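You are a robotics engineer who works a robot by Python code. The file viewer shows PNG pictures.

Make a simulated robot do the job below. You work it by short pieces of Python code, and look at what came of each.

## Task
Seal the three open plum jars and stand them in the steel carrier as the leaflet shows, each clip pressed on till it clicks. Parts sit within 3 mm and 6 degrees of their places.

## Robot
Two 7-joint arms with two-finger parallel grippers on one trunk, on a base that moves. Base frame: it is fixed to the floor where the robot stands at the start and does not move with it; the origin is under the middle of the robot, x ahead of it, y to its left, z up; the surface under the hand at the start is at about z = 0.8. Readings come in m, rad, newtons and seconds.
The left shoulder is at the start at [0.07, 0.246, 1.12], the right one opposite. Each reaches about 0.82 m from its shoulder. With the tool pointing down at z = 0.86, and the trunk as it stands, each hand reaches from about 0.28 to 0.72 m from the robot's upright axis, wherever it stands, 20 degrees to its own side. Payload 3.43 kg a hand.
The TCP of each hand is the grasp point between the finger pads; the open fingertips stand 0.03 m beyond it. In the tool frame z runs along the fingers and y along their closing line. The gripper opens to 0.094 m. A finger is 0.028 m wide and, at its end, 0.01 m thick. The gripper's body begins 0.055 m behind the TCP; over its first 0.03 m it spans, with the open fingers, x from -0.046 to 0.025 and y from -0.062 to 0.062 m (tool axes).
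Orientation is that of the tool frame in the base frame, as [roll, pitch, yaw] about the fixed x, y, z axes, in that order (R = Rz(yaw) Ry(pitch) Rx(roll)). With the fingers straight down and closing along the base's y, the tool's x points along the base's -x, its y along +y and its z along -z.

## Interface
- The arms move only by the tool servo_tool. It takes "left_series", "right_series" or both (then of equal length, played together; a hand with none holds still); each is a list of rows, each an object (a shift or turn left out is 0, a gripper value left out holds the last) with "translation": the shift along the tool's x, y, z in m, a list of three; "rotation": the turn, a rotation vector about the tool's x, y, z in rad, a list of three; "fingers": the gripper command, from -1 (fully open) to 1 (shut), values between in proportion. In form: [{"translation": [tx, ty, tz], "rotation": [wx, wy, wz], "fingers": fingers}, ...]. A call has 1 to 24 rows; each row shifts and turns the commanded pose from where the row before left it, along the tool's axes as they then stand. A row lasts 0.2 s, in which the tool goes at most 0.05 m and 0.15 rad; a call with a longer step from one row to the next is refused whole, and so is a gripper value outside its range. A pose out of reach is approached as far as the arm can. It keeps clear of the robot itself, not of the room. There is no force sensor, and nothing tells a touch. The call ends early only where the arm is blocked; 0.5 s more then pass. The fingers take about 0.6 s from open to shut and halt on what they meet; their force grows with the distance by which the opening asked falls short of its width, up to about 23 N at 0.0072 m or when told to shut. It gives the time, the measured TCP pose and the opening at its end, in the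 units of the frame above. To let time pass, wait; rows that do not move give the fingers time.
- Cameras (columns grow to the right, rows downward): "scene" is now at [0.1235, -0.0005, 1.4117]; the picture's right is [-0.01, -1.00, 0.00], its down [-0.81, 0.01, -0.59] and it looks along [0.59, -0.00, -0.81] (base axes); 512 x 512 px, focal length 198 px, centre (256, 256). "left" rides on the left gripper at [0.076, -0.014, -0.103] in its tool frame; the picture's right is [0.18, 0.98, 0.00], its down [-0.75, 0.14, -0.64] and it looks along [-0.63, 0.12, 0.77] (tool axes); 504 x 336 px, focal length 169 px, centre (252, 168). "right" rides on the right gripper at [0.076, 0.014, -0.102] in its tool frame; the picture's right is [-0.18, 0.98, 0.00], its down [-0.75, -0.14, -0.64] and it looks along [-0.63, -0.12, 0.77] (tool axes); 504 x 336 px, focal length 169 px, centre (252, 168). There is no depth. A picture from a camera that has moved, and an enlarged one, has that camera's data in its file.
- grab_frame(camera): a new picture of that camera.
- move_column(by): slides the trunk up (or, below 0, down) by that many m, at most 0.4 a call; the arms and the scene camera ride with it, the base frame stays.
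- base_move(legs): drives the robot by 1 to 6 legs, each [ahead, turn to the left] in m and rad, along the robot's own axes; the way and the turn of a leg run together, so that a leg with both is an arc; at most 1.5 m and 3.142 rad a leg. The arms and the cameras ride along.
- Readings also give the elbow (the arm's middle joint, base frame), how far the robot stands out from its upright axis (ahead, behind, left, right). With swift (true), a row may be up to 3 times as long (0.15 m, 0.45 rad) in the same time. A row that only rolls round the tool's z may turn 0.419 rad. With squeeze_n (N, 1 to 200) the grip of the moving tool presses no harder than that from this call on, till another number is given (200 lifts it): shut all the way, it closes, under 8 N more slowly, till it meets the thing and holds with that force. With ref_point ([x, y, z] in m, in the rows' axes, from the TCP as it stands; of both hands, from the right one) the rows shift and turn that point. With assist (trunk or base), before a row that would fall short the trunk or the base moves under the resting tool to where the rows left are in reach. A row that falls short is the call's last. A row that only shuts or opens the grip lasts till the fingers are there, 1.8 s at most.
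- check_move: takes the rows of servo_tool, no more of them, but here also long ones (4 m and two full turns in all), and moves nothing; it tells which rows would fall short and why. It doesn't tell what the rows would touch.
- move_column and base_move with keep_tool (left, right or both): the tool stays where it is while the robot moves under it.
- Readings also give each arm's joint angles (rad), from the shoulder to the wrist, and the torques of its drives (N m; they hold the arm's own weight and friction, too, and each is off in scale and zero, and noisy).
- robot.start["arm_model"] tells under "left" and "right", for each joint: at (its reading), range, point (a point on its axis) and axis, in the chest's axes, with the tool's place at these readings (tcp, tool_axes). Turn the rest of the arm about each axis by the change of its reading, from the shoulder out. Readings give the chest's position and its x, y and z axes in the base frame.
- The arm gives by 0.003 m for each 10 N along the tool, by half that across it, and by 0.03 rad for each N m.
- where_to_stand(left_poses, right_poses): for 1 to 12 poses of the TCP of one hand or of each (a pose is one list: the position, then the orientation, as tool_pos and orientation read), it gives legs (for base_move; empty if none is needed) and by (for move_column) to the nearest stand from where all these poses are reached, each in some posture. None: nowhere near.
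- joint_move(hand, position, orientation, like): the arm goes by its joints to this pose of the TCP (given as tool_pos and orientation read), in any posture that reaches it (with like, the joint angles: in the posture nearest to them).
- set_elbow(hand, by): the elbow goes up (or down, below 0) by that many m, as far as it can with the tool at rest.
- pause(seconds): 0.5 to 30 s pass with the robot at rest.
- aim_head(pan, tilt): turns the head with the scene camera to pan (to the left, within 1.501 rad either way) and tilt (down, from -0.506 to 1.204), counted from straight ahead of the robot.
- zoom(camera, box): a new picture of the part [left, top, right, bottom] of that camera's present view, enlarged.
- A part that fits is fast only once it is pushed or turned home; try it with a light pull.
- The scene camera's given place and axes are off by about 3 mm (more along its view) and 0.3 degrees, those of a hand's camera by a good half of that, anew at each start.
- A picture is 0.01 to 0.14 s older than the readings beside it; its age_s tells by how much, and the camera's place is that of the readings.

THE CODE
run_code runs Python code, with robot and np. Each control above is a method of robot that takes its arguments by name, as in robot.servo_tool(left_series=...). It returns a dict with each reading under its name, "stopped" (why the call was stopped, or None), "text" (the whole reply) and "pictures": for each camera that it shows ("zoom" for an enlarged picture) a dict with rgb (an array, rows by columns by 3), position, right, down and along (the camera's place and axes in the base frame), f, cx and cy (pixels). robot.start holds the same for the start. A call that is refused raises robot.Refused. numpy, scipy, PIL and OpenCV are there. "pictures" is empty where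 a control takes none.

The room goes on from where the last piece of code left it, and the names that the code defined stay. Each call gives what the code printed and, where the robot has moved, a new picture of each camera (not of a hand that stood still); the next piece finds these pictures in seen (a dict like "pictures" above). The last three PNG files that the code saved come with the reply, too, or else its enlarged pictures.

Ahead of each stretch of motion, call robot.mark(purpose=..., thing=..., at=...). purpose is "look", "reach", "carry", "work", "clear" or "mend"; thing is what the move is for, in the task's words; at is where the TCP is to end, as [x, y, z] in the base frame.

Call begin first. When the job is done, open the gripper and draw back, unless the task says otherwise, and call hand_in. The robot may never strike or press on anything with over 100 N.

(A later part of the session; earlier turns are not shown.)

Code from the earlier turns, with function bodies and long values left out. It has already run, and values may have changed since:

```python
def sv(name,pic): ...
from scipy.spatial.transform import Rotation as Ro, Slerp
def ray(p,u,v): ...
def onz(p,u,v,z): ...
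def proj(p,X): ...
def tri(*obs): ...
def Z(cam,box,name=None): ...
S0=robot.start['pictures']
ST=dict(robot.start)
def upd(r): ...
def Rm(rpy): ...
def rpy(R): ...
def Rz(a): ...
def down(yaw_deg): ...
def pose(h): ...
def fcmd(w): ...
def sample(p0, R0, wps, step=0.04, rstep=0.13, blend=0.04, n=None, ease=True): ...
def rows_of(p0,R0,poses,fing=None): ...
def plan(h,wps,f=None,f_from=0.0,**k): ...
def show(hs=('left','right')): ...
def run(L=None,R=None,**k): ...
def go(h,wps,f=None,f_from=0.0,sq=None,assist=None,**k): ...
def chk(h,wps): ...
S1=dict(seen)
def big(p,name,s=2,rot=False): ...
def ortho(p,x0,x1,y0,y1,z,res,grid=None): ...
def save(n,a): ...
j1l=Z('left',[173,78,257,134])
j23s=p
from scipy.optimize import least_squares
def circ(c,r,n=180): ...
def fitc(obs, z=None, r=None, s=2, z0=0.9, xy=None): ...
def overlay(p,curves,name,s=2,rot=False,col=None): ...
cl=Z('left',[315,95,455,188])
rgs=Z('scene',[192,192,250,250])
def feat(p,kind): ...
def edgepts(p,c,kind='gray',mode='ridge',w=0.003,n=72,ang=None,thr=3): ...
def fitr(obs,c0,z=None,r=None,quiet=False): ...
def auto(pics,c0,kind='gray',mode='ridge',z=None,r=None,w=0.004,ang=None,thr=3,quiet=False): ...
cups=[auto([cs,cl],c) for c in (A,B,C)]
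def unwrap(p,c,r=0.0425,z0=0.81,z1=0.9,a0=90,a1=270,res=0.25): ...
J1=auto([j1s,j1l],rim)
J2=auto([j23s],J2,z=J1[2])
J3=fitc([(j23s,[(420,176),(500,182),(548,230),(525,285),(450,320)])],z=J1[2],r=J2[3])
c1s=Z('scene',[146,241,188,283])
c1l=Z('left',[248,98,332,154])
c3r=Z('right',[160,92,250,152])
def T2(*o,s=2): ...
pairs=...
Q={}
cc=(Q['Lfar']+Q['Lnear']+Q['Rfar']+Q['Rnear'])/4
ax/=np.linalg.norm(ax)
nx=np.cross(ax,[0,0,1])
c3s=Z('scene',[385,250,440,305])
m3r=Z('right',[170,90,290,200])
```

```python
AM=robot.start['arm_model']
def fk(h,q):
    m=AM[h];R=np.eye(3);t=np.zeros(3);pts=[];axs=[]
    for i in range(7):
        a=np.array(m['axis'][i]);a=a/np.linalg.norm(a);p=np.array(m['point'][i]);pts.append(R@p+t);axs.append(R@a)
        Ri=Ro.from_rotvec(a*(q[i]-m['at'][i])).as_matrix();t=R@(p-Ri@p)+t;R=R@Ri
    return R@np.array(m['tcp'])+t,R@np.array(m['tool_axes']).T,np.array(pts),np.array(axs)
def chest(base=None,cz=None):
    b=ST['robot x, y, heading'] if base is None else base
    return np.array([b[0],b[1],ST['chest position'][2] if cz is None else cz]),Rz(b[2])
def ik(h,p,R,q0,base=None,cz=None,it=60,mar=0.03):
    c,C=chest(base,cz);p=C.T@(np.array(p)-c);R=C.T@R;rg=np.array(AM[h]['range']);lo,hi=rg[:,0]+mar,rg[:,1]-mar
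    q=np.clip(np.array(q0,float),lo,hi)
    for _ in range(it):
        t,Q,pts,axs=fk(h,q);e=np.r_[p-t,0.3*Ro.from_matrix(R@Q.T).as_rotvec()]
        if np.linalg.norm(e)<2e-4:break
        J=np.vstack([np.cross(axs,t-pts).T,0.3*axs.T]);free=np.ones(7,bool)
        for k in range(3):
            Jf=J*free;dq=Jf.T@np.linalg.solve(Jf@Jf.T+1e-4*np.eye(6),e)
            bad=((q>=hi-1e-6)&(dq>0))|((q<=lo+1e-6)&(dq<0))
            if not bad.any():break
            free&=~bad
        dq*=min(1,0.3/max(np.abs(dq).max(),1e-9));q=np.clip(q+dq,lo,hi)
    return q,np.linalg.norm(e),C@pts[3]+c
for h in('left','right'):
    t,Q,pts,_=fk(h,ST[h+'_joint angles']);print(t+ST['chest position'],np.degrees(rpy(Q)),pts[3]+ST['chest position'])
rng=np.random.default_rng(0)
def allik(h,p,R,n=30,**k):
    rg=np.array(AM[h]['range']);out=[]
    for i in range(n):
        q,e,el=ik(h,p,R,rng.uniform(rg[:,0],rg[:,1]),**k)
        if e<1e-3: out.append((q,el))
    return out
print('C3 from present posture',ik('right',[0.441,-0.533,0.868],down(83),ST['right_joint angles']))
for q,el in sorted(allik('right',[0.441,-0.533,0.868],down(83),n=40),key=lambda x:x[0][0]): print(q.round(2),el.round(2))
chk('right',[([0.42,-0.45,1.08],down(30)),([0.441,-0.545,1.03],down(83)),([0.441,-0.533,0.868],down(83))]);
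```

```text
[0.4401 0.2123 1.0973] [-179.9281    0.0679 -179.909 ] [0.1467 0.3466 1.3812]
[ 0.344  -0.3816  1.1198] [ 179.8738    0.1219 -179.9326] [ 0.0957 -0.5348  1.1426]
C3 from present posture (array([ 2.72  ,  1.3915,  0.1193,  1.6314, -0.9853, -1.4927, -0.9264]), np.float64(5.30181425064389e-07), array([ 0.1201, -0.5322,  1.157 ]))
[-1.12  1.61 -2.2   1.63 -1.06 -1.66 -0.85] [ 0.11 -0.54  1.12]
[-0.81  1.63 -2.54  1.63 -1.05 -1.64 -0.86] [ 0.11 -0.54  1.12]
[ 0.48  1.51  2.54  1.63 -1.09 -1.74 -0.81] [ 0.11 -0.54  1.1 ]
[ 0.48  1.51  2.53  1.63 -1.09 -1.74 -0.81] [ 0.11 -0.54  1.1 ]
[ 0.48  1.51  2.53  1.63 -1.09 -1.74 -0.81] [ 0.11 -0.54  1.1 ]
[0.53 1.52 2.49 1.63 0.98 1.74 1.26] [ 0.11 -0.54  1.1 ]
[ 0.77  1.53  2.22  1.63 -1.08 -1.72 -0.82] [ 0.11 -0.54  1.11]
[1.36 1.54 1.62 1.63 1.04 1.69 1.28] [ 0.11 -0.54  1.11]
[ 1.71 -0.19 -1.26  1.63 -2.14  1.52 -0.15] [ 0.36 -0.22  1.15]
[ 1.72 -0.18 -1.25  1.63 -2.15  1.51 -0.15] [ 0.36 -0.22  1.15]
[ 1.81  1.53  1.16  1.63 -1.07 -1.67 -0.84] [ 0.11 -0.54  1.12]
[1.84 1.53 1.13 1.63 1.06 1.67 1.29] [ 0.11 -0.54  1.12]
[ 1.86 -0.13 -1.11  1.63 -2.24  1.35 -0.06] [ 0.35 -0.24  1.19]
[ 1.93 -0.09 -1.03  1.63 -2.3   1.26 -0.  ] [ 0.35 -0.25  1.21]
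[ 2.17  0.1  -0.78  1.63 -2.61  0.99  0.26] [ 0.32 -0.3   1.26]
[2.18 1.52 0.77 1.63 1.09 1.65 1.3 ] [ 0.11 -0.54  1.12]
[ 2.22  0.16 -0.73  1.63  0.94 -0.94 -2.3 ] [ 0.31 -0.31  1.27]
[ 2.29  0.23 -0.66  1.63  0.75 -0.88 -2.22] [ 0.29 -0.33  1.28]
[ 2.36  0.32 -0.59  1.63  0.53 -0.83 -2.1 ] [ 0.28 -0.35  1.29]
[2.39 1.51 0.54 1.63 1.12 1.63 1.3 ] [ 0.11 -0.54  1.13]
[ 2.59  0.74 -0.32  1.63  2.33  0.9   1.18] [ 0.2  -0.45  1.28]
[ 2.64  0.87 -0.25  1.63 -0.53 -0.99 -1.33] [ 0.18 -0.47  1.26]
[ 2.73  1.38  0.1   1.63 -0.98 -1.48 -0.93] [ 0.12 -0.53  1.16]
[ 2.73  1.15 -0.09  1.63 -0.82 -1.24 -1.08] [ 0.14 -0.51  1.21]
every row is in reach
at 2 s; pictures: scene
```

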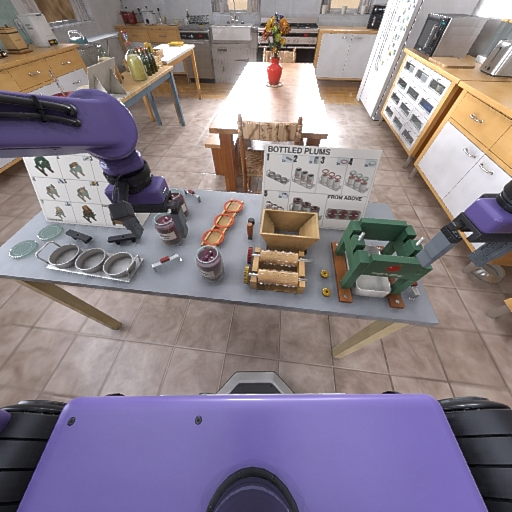

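```python
VL=[] # left camera views kept for calibration
def keep(p,h='left'):
    p=dict(p);p['tcp'],p['R']=pose(h);p['hand']=h;return p
for nm in ['j1l','cl','rgl','c1l']: globals()[nm]=keep(globals()[nm])
wp=[([0.500,0.151,0.965],down(-10))]
c=chk('left',wp)
if 'every row' in c['text']:
    robot.mark(purpose='reach',thing='near plum jar',at=[0.500,0.151,0.965])
    go('left',wp)
```

```text
every row is in reach
left [0.4975 0.151  0.9643] [179.7  -0.1 170.2] open 0.094 q [ 2.52  0.22  0.44  1.78 -0.25 -1.09  0.73] elb [0.26 0.3  1.34]
t 4.0 base [-0.0013, -0.0021, 0.004] chest [0.0, -0.0002, 1.119] stopped None
at 4 s; pictures: scene, left
```

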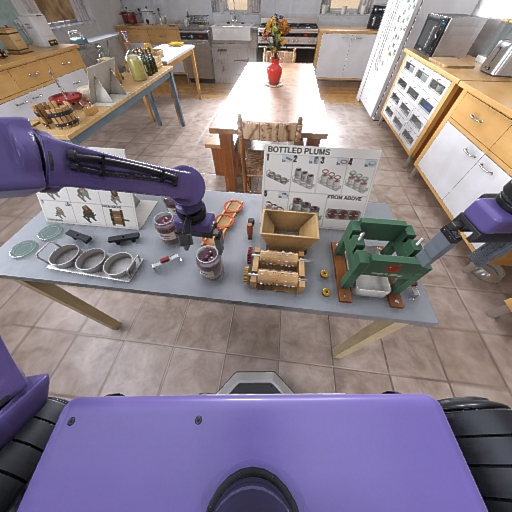

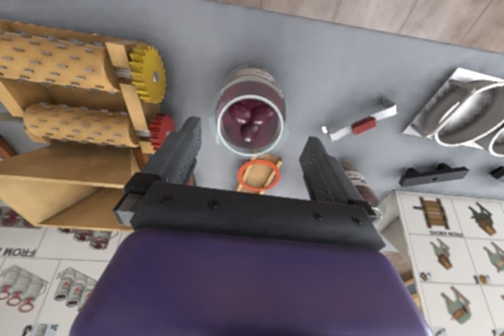

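```python
big(Z('scene',[110,160,210,260]),'z1.png')
v1=keep(Z('left',[170,55,335,165])); big(v1,'z2.png')
v1b=keep(Z('left',[310,60,504,190])); big(v1b,'z3.png')
J1b=auto([v1],J1,z=J1[2]); auto([v1],J1,r=0.0324); auto([v1,j1l],J1)
print(ST['text'])
print(v1['R'].T@(np.array(v1['position'])-v1['tcp']), j1l['R'].T@(np.array(j1l['position'])-j1l['tcp']))
```

```text
circle [0.5003 0.15   0.9117 0.0322] n [72] med mm 0.07
circle [0.5008 0.15   0.9109 0.0324] n [72] med mm 0.07
circle [0.5013 0.15   0.9096 0.0326] n [72, 56] med mm 0.09
time_s: 4.0
left_tool_pos: [0.4975, 0.151, 0.9643]
left_orientation: [3.137, -0.002, 2.97]
left_opening: 0.094
left_joint angles: [2.524, 0.223, 0.442, 1.782, -0.251, -1.086, 0.726]
left_joint torques: [13.32, 0.65, 3.48, -5.4, -0.1, 0.05, 0.06]
left_elbow: [0.2557, 0.2989, 1.3378]
right_tool_pos: [0.3439, -0.3828, 1.1205]
right_orientation: [-3.141, 0.0, -3.141]
right_opening: 0.094
right_joint angles: [2.979, 1.545, 0.763, 2.117, 0.086, -2.857, 1.939]
right_joint torques: [8.55, -12.38, 9.24, -3.03, 0.14, 0.19, -0.08]
right_elbow: [0.0995, -0.5363, 1.1418]
left joints allow a turn about the tool's z of: [5.061, -2.443]
trunk travel left (down, up): [-0.7, 0.14]
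robot x, y, heading: [-0.0013, -0.0021, 0.004]
stands out: [0.558, 0.272, 0.365, 0.602]
chest position: [0.0, -0.0002, 1.119]
chest axes: [[1.0, 0.0, 0.0001], [0.0, 1.0, 0.0003], [-0.0001, -0.0003, 1.0]]
head pan, tilt: [-0.007, 0.937]
[ 0.0765 -0.014  -0.1044] [ 0.0772 -0.0137 -0.1032]
at 4 s; pictures: z1.png, z2.png, z3.png
```

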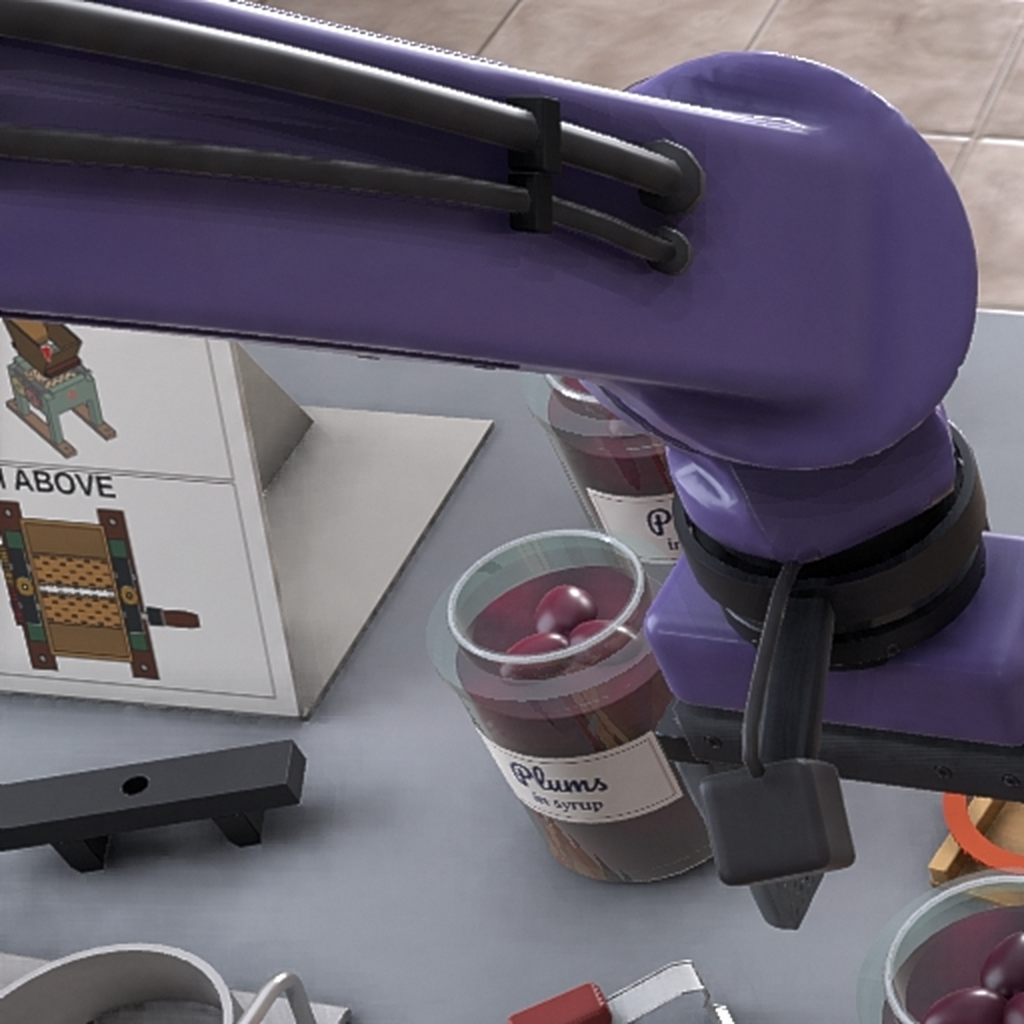

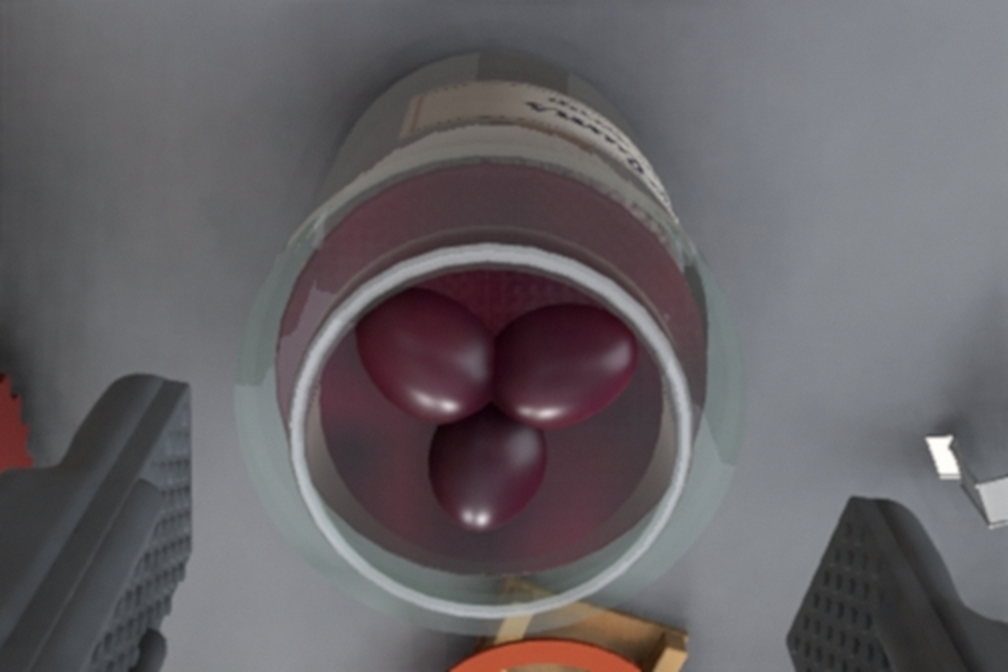

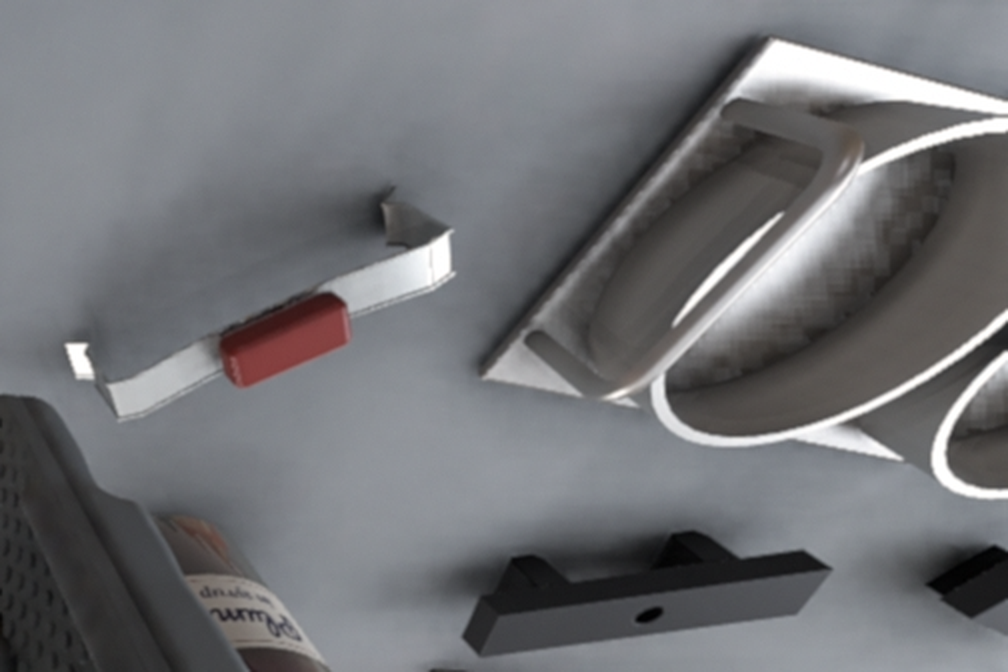

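```python
wp=[([0.41,-0.48,1.10],down(40)),([0.440,-0.540,1.04],down(83))]
c=chk('right',wp)
if 'every row' in c['text']:
    robot.mark(purpose='reach',thing='clip beside the apple mill',at=[0.440,-0.540,1.04])
    go('right',wp,f=fcmd(0.05))
```

```text
every row is in reach
right [ 0.4393 -0.5386  1.0401] [-179.9   -0.1  -97. ] open 0.0496 q [ 2.41  1.49  0.98  1.58 -0.67 -2.3  -0.53] elb [ 0.12 -0.53  1.14]
t 7.1 base [-0.0013, -0.0021, 0.004] chest [0.0002, -0.001, 1.1188] stopped None
at 7 s; pictures: scene, right
```

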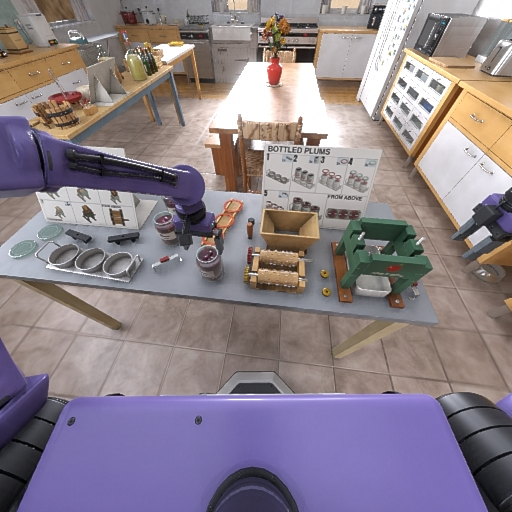

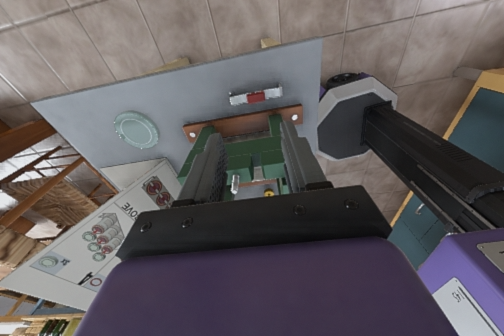

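```python
r2=keep(seen['right'],'right'); S2=dict(seen)
l3r=keep(Z('right',[90,100,180,160]),'right'); big(l3r,'z1.png')
c3r2=keep(Z('right',[205,70,315,143]),'right'); big(c3r2,'z2.png')
big(r2,'z3.png')
```

```text
at 7 s; pictures: z1.png, z2.png, z3.png
```

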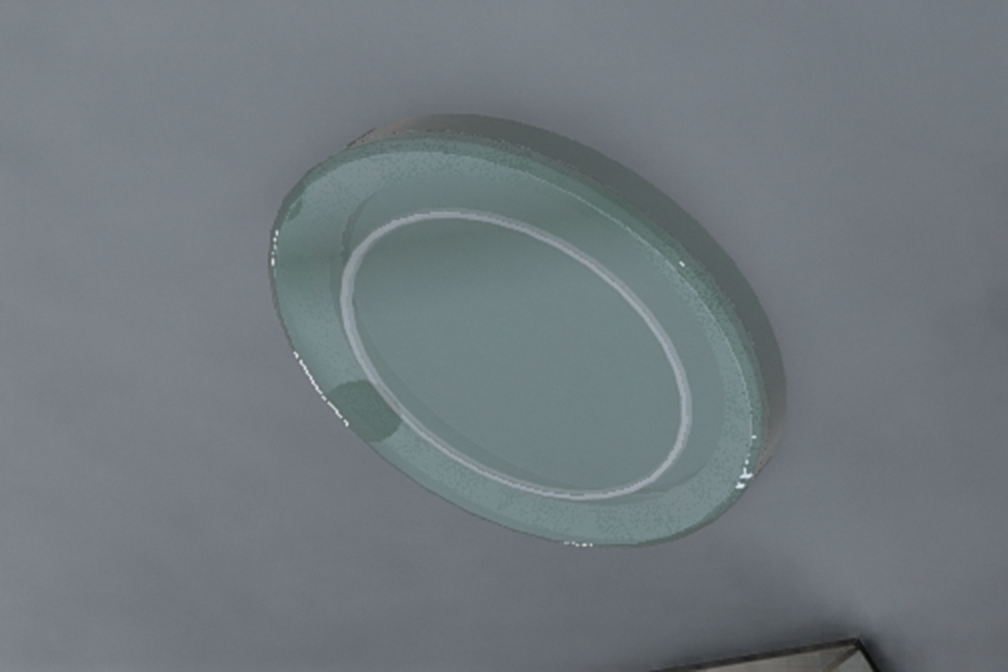

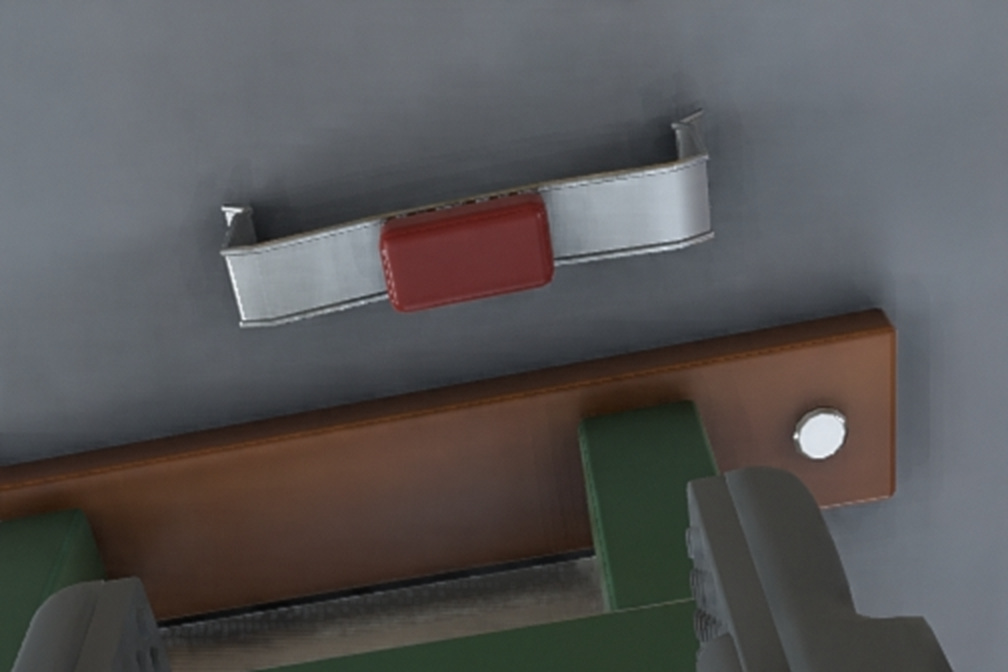

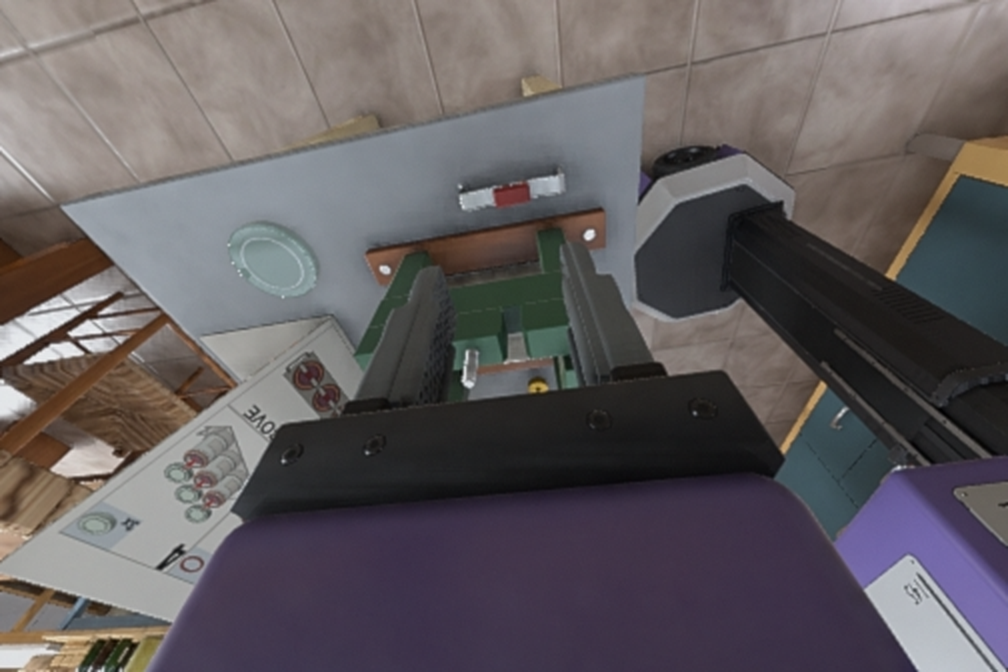

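```python
c3r=dict(c3r)
print('C3 near-R shoulder',T2((c3r2,707,156),(c3r,404,209)),T2((c3r2,707,156),(c3s,644,843)))
print('C3 near-L shoulder',T2((c3r2,712,235),(c3r,470,205)))
print('C3 far-R shoulder',T2((c3r2,221,252),(c3r,510,588)))
print('foot',T2((c3r2,702,110),(c3r,435,140)))
print('mill foot',T2((c3r2,695,402),(c3r,672,185)), 'screw',T2((c3r2,820,433),(c3r,707,54)))
print('table corner',tri((r2,644/2,75/2),(S1['right'],168,73)), tri((r2,61/2,206/2),(S1['scene'],389,204)))
print('leaflet foot',onz(r2,333/2,316/2,0.80),'top right',tri((r2,0,571/2),(S1['scene'],382.3,150)),'stand back',onz(r2,200/2,337/2,0.8))
print('leaflet left top', onz(S1['scene'],265,144,1.075),'left foot',onz(S1['scene'],261,224,0.8))
print('mill plank back',onz(r2,367/2,252/2,0.815))
for z in(0.810,0.814):
    a=fitc([(l3r,[(346,295),(440,214),(560,245),(650,320),(687,410),(580,495),(470,465),(385,390)])],z=z)
    b=fitc([(l3r,[(270,260),(295,355),(350,428),(470,508),(600,546),(710,522)])],z=z-0.002)
fitc([(l3r,[(420,116),(470,114),(560,135),(660,195),(750,285),(787,390)])],z=0.8)
# mill leaflet (left one)
print('left leaflet foot',onz(S1['scene'],46.7,221.6,0.8), onz(S2['scene'],139.5,230,0.8),'top',tri((S2['scene'],125,149),(S0['left'],420,205)))
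```

```text
C3 near-R shoulder (array([ 0.3918, -0.5228,  0.8342]), [0.0002, 0.0002]) (array([ 0.3913, -0.5219,  0.8305]), [0.0, 0.0])
C3 near-L shoulder (array([ 0.3936, -0.5089,  0.8345]), [0.0001, 0.0001])
C3 far-R shoulder (array([ 0.4835, -0.5341,  0.834 ]), [0.0001, 0.0001])
foot (array([ 0.3886, -0.5225,  0.8032]), [0.0002, 0.0002])
mill foot (array([ 0.4025, -0.4707,  0.8184]), [0.0003, 0.0003]) screw (array([ 0.378 , -0.4555,  0.8178]), [0.0002, 0.0002])
table corner (array([ 0.3126, -0.5657,  0.7959]), [0.0005, 0.0005]) (array([ 0.8718, -0.635 ,  0.8009]), [0.0001, 0.0001])
leaflet foot [ 0.6973 -0.4368  0.8   ] top right (array([ 0.8395, -0.4536,  1.0659]), [0.001, 0.001]) stand back [ 0.8862 -0.4603  0.8   ]
leaflet left top [ 0.8695 -0.0381  1.075 ] left foot [ 0.744  -0.0266  0.8   ]
mill plank back [ 0.6004 -0.5046  0.815 ]
circle [ 0.7089 -0.5208  0.81    0.0302] rms mm 0.22
circle [ 0.7094 -0.5211  0.808   0.0439] rms mm 0.38
circle [ 0.7054 -0.5219  0.814   0.0298] rms mm 0.21
circle [ 0.7059 -0.5222  0.812   0.0434] rms mm 0.37
circle [ 0.7077 -0.5211  0.8     0.0443] rms mm 0.28
left leaflet foot [0.7654 0.9122 0.8   ] [0.7111 0.4875 0.8   ] top (array([0.314 , 0.1097, 1.2874]), [0.034, 0.034])
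at 7 s; pictures: none, as the robot has not moved
```

```python
l12=Z('scene',[0,205,75,280]); big(l12,'z1.png')
print(tri((j23s,613/2,191/2),(j23s,613/2+1,191/2)) if False else '', onz(j23s,613/2,191/2,0.834),onz(j23s,655/2,168/2,0.834),onz(j23s,822/2,308/2,0.834),onz(j23s,860/2,282/2,0.834))
R2=fitc([(rgs,[(382,510),(580,378),(745,500),(450,418),(700,415)])],z=0.814);R3=fitc([(rgs,[(558,255),(740,138),(898,240),(620,170),(850,170)])],z=0.814)
qL=np.array(ST['left_joint angles']);qR=np.array([2.6,0.5,0.3,1.7,-0.3,-1.2,0.5])
def feas(h,p,base,cz,yaw=None):
    q0=qL if h=='left' else qR
    yaw=np.degrees(base[2]) if yaw is None else yaw
    q,e,el=ik(h,p,down(yaw),q0,base=base,cz=cz,mar=0.05);return e<1e-3,q,el
T1={'A':(.516,.477,.91),'Ah':(.516,.477,1.0),'B':(.536,.582,.96),'C':(.555,.686,.96),'J3':(.805,.337,.91),'J3h':(.805,.337,1.0),'R3':(*R3[:2],.84),'R3h':(*R3[:2],.93),'L1':(.605,.895,.83),'L2':(.695,.845,.83),'L2h':(.695,.845,.95),'C2':(.915,.29,.867),'C2h':(.915,.29,.95),'C1':(.529,.319,.867)}
for b in [(0.24,0.18,-10),(0.24,0.18,-5),(0.24,0.15,-10),(0.26,0.16,-5),(0.22,0.18,-15),(0.24,0.20,-10)]:
  for cz in(1.12,1.19,1.25):
    B_=(b[0],b[1],np.radians(b[2]))
    print(b,cz,'fail:',[k for k,p in T1.items() if not feas('left',p,B_,cz)[0]],'R L3',feas('right',(.707,-.521,.83),B_,cz)[0],feas('right',(.707,-.521,1.0),B_,cz)[0])
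```

```text
[0.9398 0.3382 0.834 ] [0.9512 0.3277 0.834 ] [0.8831 0.2653 0.834 ] [0.8952 0.2562 0.834 ]
circle [0.7525 0.133  0.814  0.044 ] rms mm 0.43
circle [0.8469 0.0989 0.814  0.044 ] rms mm 0.35
(0.24, 0.18, -10) 1.12 fail: ['A', 'Ah', 'B', 'C1'] R L3 False False
(0.24, 0.18, -10) 1.19 fail: ['A', 'Ah', 'B', 'L2', 'C1'] R L3 False True
(0.24, 0.18, -10) 1.25 fail: ['A', 'Ah', 'L2'] R L3 False False
(0.24, 0.18, -5) 1.12 fail: ['A', 'Ah', 'B', 'C1'] R L3 True True
(0.24, 0.18, -5) 1.19 fail: ['A', 'Ah', 'B', 'R3', 'C1'] R L3 False True
(0.24, 0.18, -5) 1.25 fail: ['A', 'Ah', 'R3', 'L1', 'C2'] R L3 False True
(0.24, 0.15, -10) 1.12 fail: ['A', 'Ah', 'C1'] R L3 True True
(0.24, 0.15, -10) 1.19 fail: ['A', 'Ah', 'L2', 'C1'] R L3 False True
(0.24, 0.15, -10) 1.25 fail: ['A', 'Ah', 'L1', 'L2'] R L3 False True
(0.26, 0.16, -5) 1.12 fail: ['A', 'Ah', 'B', 'C1'] R L3 True True
(0.26, 0.16, -5) 1.19 fail: ['A', 'Ah', 'B', 'C1'] R L3 True True
(0.26, 0.16, -5) 1.25 fail: ['A', 'Ah', 'L1'] R L3 False True
(0.22, 0.18, -15) 1.12 fail: ['A', 'Ah', 'B', 'C1'] R L3 False False
(0.22, 0.18, -15) 1.19 fail: ['A', 'Ah', 'B', 'C1'] R L3 False False
(0.22, 0.18, -15) 1.25 fail: ['A', 'Ah', 'L2'] R L3 False False
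(0.24, 0.2, -10) 1.12 fail: ['A', 'Ah', 'B', 'C1'] R L3 False False
(0.24, 0.2, -10) 1.19 fail: ['A', 'Ah', 'B', 'C1'] R L3 False False
(0.24, 0.2, -10) 1.25 fail: ['A', 'Ah', 'B', 'R3', 'L2'] R L3 False False
at 7 s; pictures: z1.png
```

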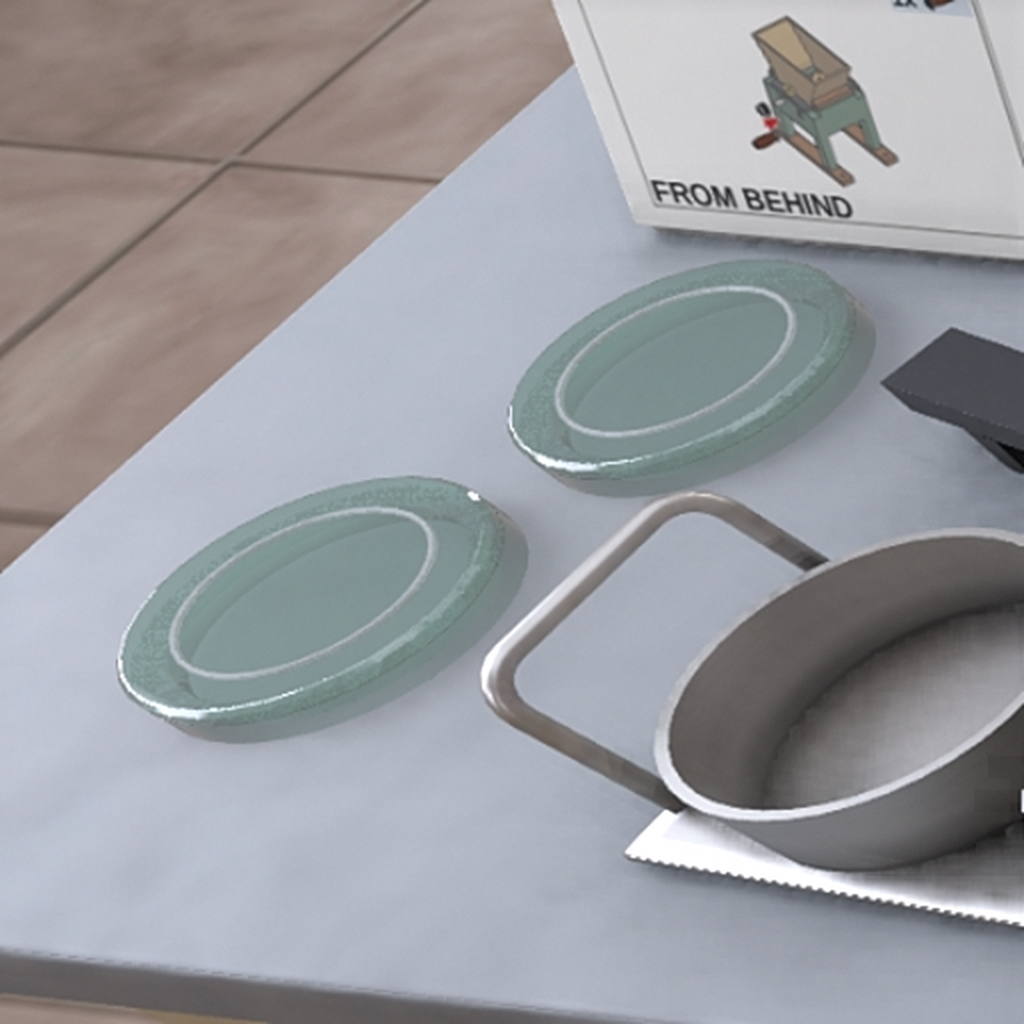

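```python
def camintool(p):
    M=np.array([p['right'],p['down'],p['along']]).T
    return p['R'].T@(np.array(p['position'])-p['tcp']),p['R'].T@M
for p in (j1l,v1):
    t,M=camintool(p);print(t,np.degrees(rpy(M)))
p=keep(S0['left']);p['tcp']=np.array(robot.start['left_tool_pos']);p['R']=Rm(robot.start['left_orientation']);t,M=camintool(p);print(t,np.degrees(rpy(M)))
v2=keep(Z('left',[170,100,335,210])); t,M=camintool(v2);print(t,np.degrees(rpy(M)))
fa=keep(Z('left',[160,105,244,161]));fb=keep(Z('left',[270,125,354,181]));big(fa,'z1.png');big(fb,'z2.png')
def intool(p,u,v,zt,s=2):
    o,d=ray(p,u/s,v/s);o=p['R'].T@(o-p['tcp']);d=p['R'].T@d;return o+d*(zt-o[2])/d[2]
print(intool(v1,189,383,0.03),intool(v1,851,498,0.03))
print(ST['left_tool_pos'],v1['position'],v2['position'])
```

```text
[ 0.0772 -0.0137 -0.1032] [-39.874   -0.0111  79.2438]
[ 0.0765 -0.014  -0.1044] [-40.0258  -0.0114  79.4447]
[ 0.0772 -0.0138 -0.1031] [-39.885    0.0187  79.2484]
[ 0.0765 -0.014  -0.1044] [-40.0318  -0.0506  79.4231]
[ 0.0114 -0.045   0.03  ] [0.0112 0.0505 0.03  ]
[0.4978, 0.1514, 0.9641] [0.4199 0.1498 1.0688] [0.4201 0.1502 1.0685]
at 7 s; pictures: z1.png, z2.png
```

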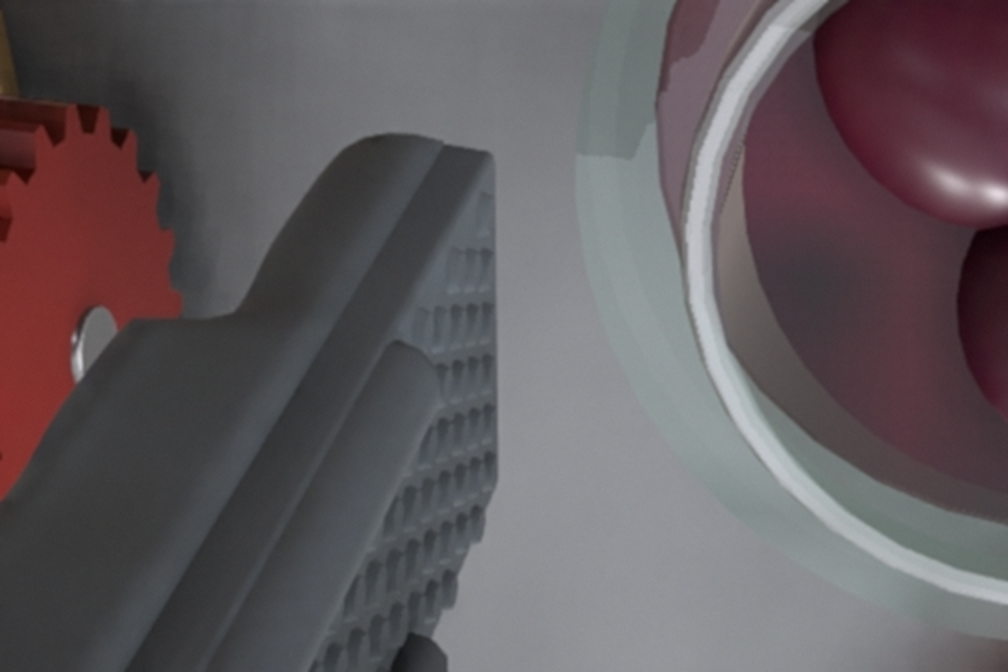

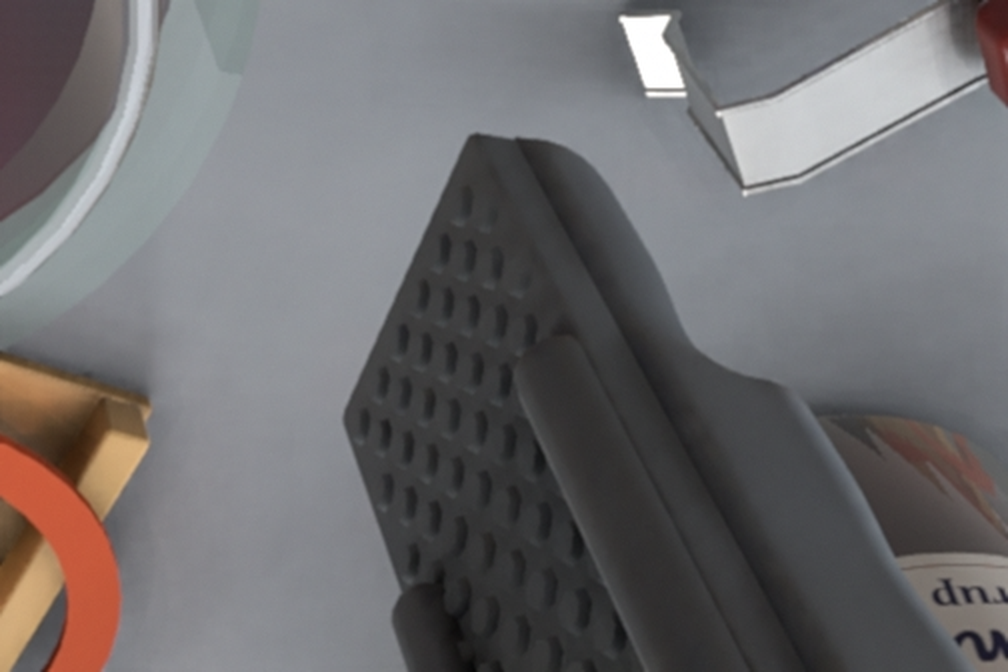

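```python
def camray(p,u,v,s=2):
    # ray in the hand camera's own (unzoomed) axes; zooms keep the axes and shift cx, cy
    d=np.array([(u/s-p['cx'])/p['f'],(v/s-p['cy'])/p['f'],1.0]);return d/np.linalg.norm(d)
print(fa['f'],fa['cx'],fa['cy'],fa['along'],seen.get('left',{}).get('along'))
obs=[(fa,493,152),(fa,497,485),(fb,473,134),(fb,344,418)]
for p,u,v in obs: print(intool(p,u,v,0.03))
M0=Ro.from_euler('xyz',[-39.95,0,79.35],degrees=True).as_matrix()
def fitmount(obs,M0,t0,half=0.047):
    def res(x):
        t=x[:3];w=x[3];P=np.array([[w,-half,.03],[-w,-half,.03],[w,half,.03],[-w,half,.03]]);o=[]
        for (p,u,v),X in zip(obs,P):
            d=M0@camray(p,u,v);o+=list(np.cross(d,X-t)*1000)
        return o
    f=least_squares(res,np.r_[t0,0.012],x_scale=0.001);print(f.x,np.round(f.fun,2));return f.x
fitmount(obs,M0,[0.076,-0.014,-0.103])
for k in ('left','right'):
    p=dict(S0[k]);p['tcp']=np.array(robot.start[k+'_tool_pos']);p['R']=Rm(robot.start[k+'_orientation']);t,M=camintool(p);print(k,t,np.degrees(rpy(M)))
t,M=camintool(r2);print(t,np.degrees(rpy(M)))
fc=keep(Z('right',[175,120,259,176]),'right');fd=keep(Z('right',[245,108,329,164]),'right');big(fc,'z1.png');big(fd,'z2.png')
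```

```text
1014.6 552.0 378.0 [ 0.643   0.0113 -0.7658] [ 0.643   0.0113 -0.7658]
[ 0.0113 -0.0449  0.03  ]
[-0.0162 -0.0448  0.03  ]
[0.0116 0.0504 0.03  ]
[-0.0155  0.0504  0.03  ]
[ 0.0773 -0.0167 -0.1026  0.0134] [-0.09  0.13 -0.01  0.05  0.3   0.1  -0.08 -0.13  0.02 -0.02 -0.28  0.12]
left [ 0.0772 -0.0138 -0.1031] [-39.885    0.0187  79.2484]
right [ 0.0757  0.0149 -0.1012] [-39.9723   0.0489 100.635 ]
[ 0.0763  0.0144 -0.1003] [-39.9618  -0.0142 100.6489]
at 7 s; pictures: z1.png, z2.png
```

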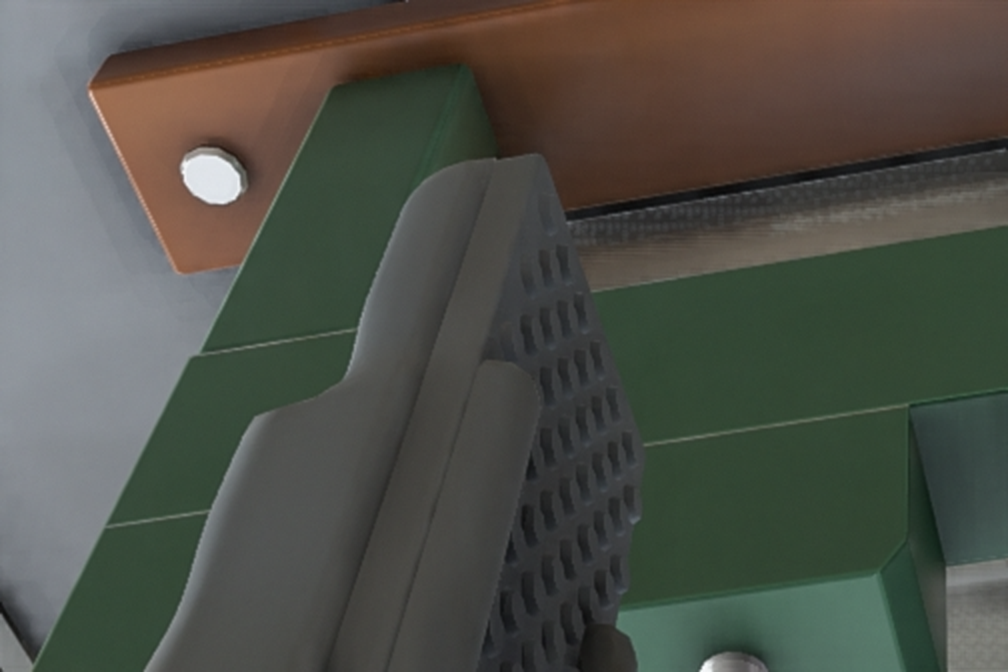

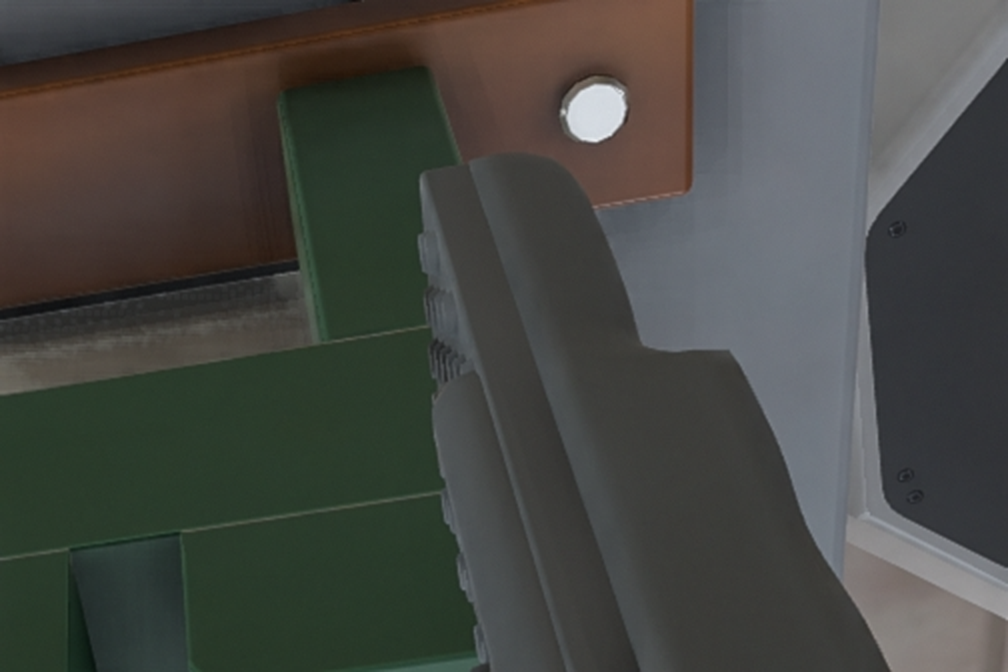

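```python
xl=fitmount(obs,M0,[0.076,-0.014,-0.103],half=0.0475)
MR0=Ro.from_euler('xyz',[-39.96,0.02,100.64],degrees=True).as_matrix()
for p,u,v in [(fc,541,154),(fc,644,445),(fd,421,173)]: print('right finger',intool(p,u,v,0.03))
MOUNT={'left':dict(tg=np.array([0.0768,-0.0139,-0.1036]),Mg=M0,t=xl[:3].copy(),M=M0),
       'right':dict(tg=np.array([0.076,0.0145,-0.101]),Mg=MR0,t=np.array([0.076,0.0145,-0.101]),M=MR0)}
def fix(p):
    m=MOUNT[p['hand']];q=dict(p)
    if 'raw' not in q: q['raw']=(np.array(p['position']),np.array([p['right'],p['down'],p['along']]).T,p['tcp'],p['R'])
    c,Mc,t0,R0=q['raw'];R1_=Ro.from_matrix(Mc@m['Mg'].T);R=Ro.concatenate([R1_,Ro.from_matrix(R0)]).mean().as_matrix()
    t=(t0+c-R@m['tg'])/2;q['tcp'],q['R']=t,R;q['position']=t+R@m['t'];W=R@m['M'];q['right'],q['down'],q['along']=W.T
    return q
def HZ(h,box,name=None,rot=False):
    p=fix(keep(Z(h,box),h))
    if name: big(p,name,rot=rot)
    return p
v1f=fix(v1); J1c=auto([v1f],J1,r=0.0324); print(v1f['tcp']); auto([v1f,fix(j1l)],J1)
tgt=[J1c[0],J1c[1],0.912]
robot.mark(purpose='reach',thing='near plum jar',at=[float(x) for x in tgt])
go('left',[([tgt[0],tgt[1],0.945],down(-10)),(tgt,down(-10))],step=0.02,blend=0.005)
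v3=HZ('left',[150,80,360,220],'z1.png'); c=auto([v3],J1c,r=0.0324); print('jar in tool',v3['R'].T@(c[:3]-v3['tcp']))
```

```text
[ 0.0782 -0.0169 -0.1041  0.0136] [-0.1   0.14 -0.01  0.05  0.3   0.1  -0.08 -0.13  0.02 -0.02 -0.28  0.13]
right finger [ 0.0126 -0.0254  0.03  ]
right finger [-0.0136 -0.0252  0.03  ]
right finger [0.0126 0.0258 0.03  ]
circle [0.4986 0.1474 0.9108 0.0324] n [72] med mm 0.06
[0.4977 0.1509 0.9647]
circle [0.4985 0.1474 0.9114 0.0322] n [72, 61] med mm 0.20
left [0.4988 0.1477 0.9143] [-179.7    0.   170.1] open 0.094 q [ 2.42  0.18  0.41  1.78 -0.32 -0.94  0.7 ] elb [0.28 0.29 1.32]
t 8.4 base [-0.0013, -0.0021, 0.004] chest [0.0003, -0.0011, 1.1188] stopped None
circle [0.4987 0.1477 0.9129 0.0324] n [72] med mm 0.11
jar in tool [-0.0001  0.0001  0.0008]
at 8 s; pictures: scene, left, z1.png
```

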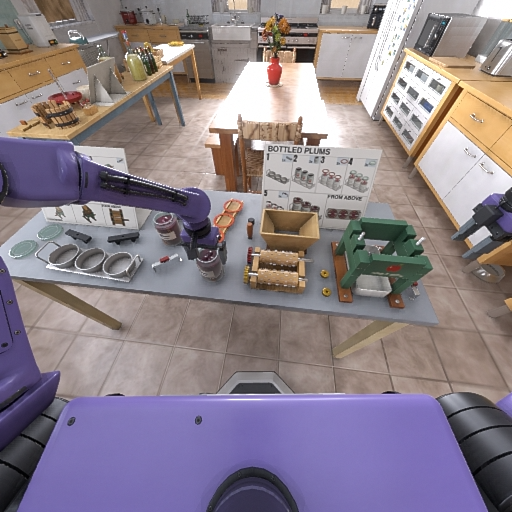

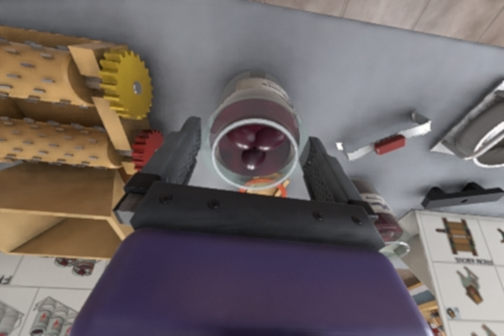

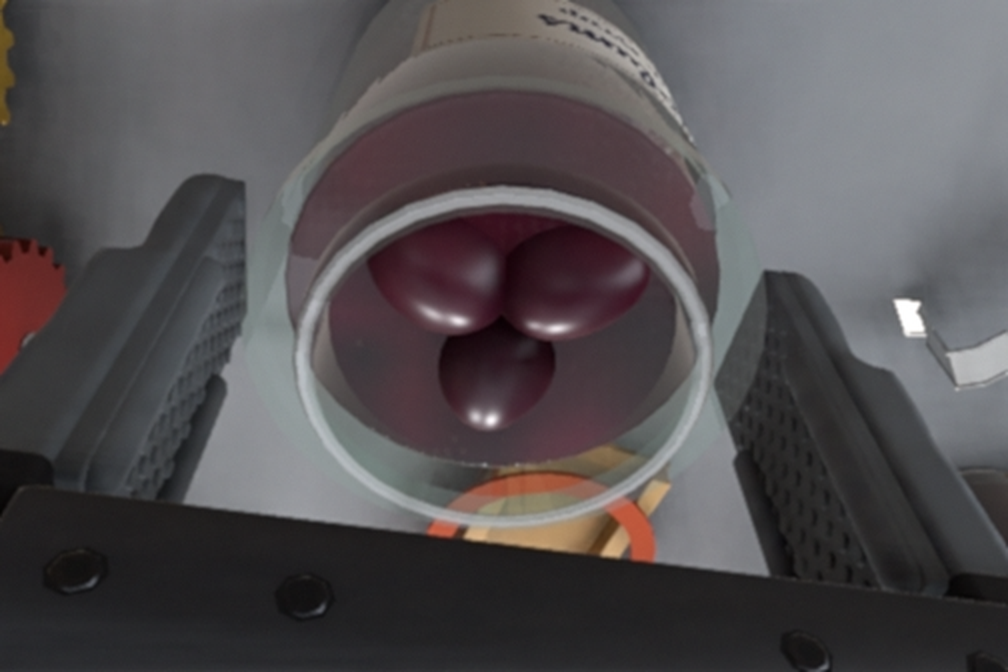

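```python
clf=fix(cl); v1bf=fix(v1b)
cA=auto([clf,v1bf],cups[0],w=0.005); 
cupsL=[auto([clf],c,z=cA[2],w=0.005) for c in cups]
print(np.diff(np.array(cupsL),axis=0), np.degrees(np.arctan2(*(cupsL[2]-cupsL[0])[[1,0]])))
def grip(h,f,n=1,sq=None):
    e={'squeeze_n':sq} if sq else {}
    r=upd(robot.servo_tool(**{h+'_series':[{'fingers':f}]+[{}]*(n-1)},**e)); print('opening',r[h+'_opening']); return r
p0,_=pose('left')
wp=[([p0[0],p0[1],1.005],down(-10)),([cA[0]-0.003,cA[1]-0.02,1.005],down(11.4)),([cA[0],cA[1],0.975],down(11.4))]
c=chk('left',wp)
if 'every row' in c['text']:
    grip('left',1.0)
    robot.mark(purpose='carry',thing='near plum jar',at=[float(cA[0]),float(cA[1]),0.917])
    if ST['left_opening']>0.08: go('left',wp,step=0.035,blend=0.03)
```

```text
circle [0.5183 0.4792 0.8319 0.047 ] n [72, 46] med mm 0.15
circle [0.5184 0.4792 0.8319 0.0471] n [72] med mm 0.13
circle [0.5381 0.5851 0.8319 0.0472] n [72] med mm 0.14
circle [0.5581 0.6909 0.8319 0.0469] n [72] med mm 0.13
[[ 0.0197  0.1059  0.      0.0001]
 [ 0.02    0.1058  0.     -0.0003]] 79.38101109388997
every row is in reach
opening 0.0874
left [0.5196 0.4783 0.9738] [ 179.9   -0.4 -168.6] open 0.0874 q [ 2.58  0.71  0.01  1.44 -0.3  -1.32  0.49] elb [0.21 0.43 1.29]
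t 13.5 base [-0.0013, -0.0021, 0.004] chest [0.0006, -0.0, 1.1188] stopped None
at 13 s; pictures: scene, left
```

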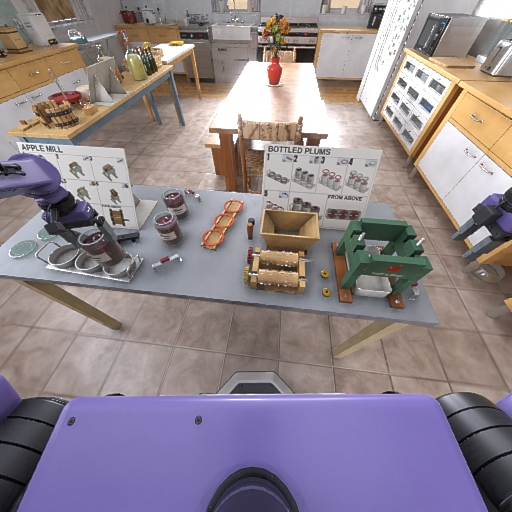

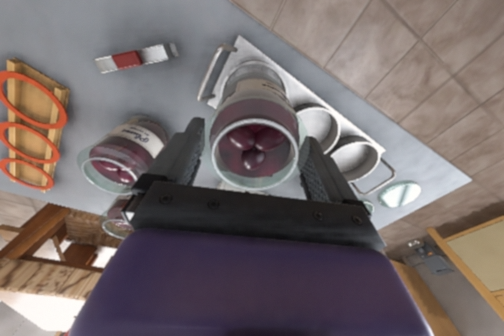

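```python
v4=HZ('left',[180,25,420,200]); 
j=auto([v4],[*v4['tcp'][:2],v4['tcp'][2],0.0324],r=0.0324); print('jar in tool',v4['R'].T@(j[:3]-v4['tcp']))
a=auto([v4],cA,z=0.832,r=0.047,ang=[(140,240)]); b=auto([v4],cupsL[1],z=0.832,r=0.047,ang=[(80,220)]); c=auto([v4],cupsL[2],z=0.832,r=0.047,ang=[(40,260)])
auto([v4,clf],cupsL[2])
overlay(v4,[circ(j,.0324),circ(a,.047),circ(b,.047),circ(c,.047),circ([j[0],j[1],j[2]-0.111],.042)],'z1.png')
s4=Z('scene',[70,220,145,295]);overlay(s4,[circ(j,.0324),circ(a,.047),circ([j[0],j[1],j[2]-0.111],.042)],'z2.png')
j23b=Z('scene',[145,180,210,245]); big(j23b,'z3.png')
J2s=auto([j23b],J2,z=0.9117); J3s=auto([j23b],J3,z=0.9117)
v4b=HZ('left',[65,105,175,240]); J2l=auto([v4b],J2,z=0.9117,w=0.006); auto([v4b,j23b],J2l)
```

```text
circle [0.5192 0.478  0.9725 0.0324] n [72] med mm 0.13
jar in tool [-0.0001  0.0002  0.0007]
circle [0.5193 0.4784 0.832  0.047 ] n [21] med mm 0.14
circle [0.5388 0.5847 0.832  0.047 ] n [29] med mm 0.23
circle [0.5587 0.6902 0.832  0.047 ] n [45] med mm 0.16
circle [0.5573 0.6888 0.8334 0.0467] n [48, 72] med mm 0.15
circle [0.6647 0.3334 0.9117 0.0327] n [72] med mm 0.14
circle [0.8061 0.3382 0.9117 0.0326] n [72] med mm 0.17
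circle [0.6597 0.3299 0.9117 0.0323] n [62] med mm 0.17
circle [0.6565 0.3317 0.9142 0.0318] n [62, 28] med mm 0.23
at 13 s; pictures: z1.png, z2.png, z3.png
```

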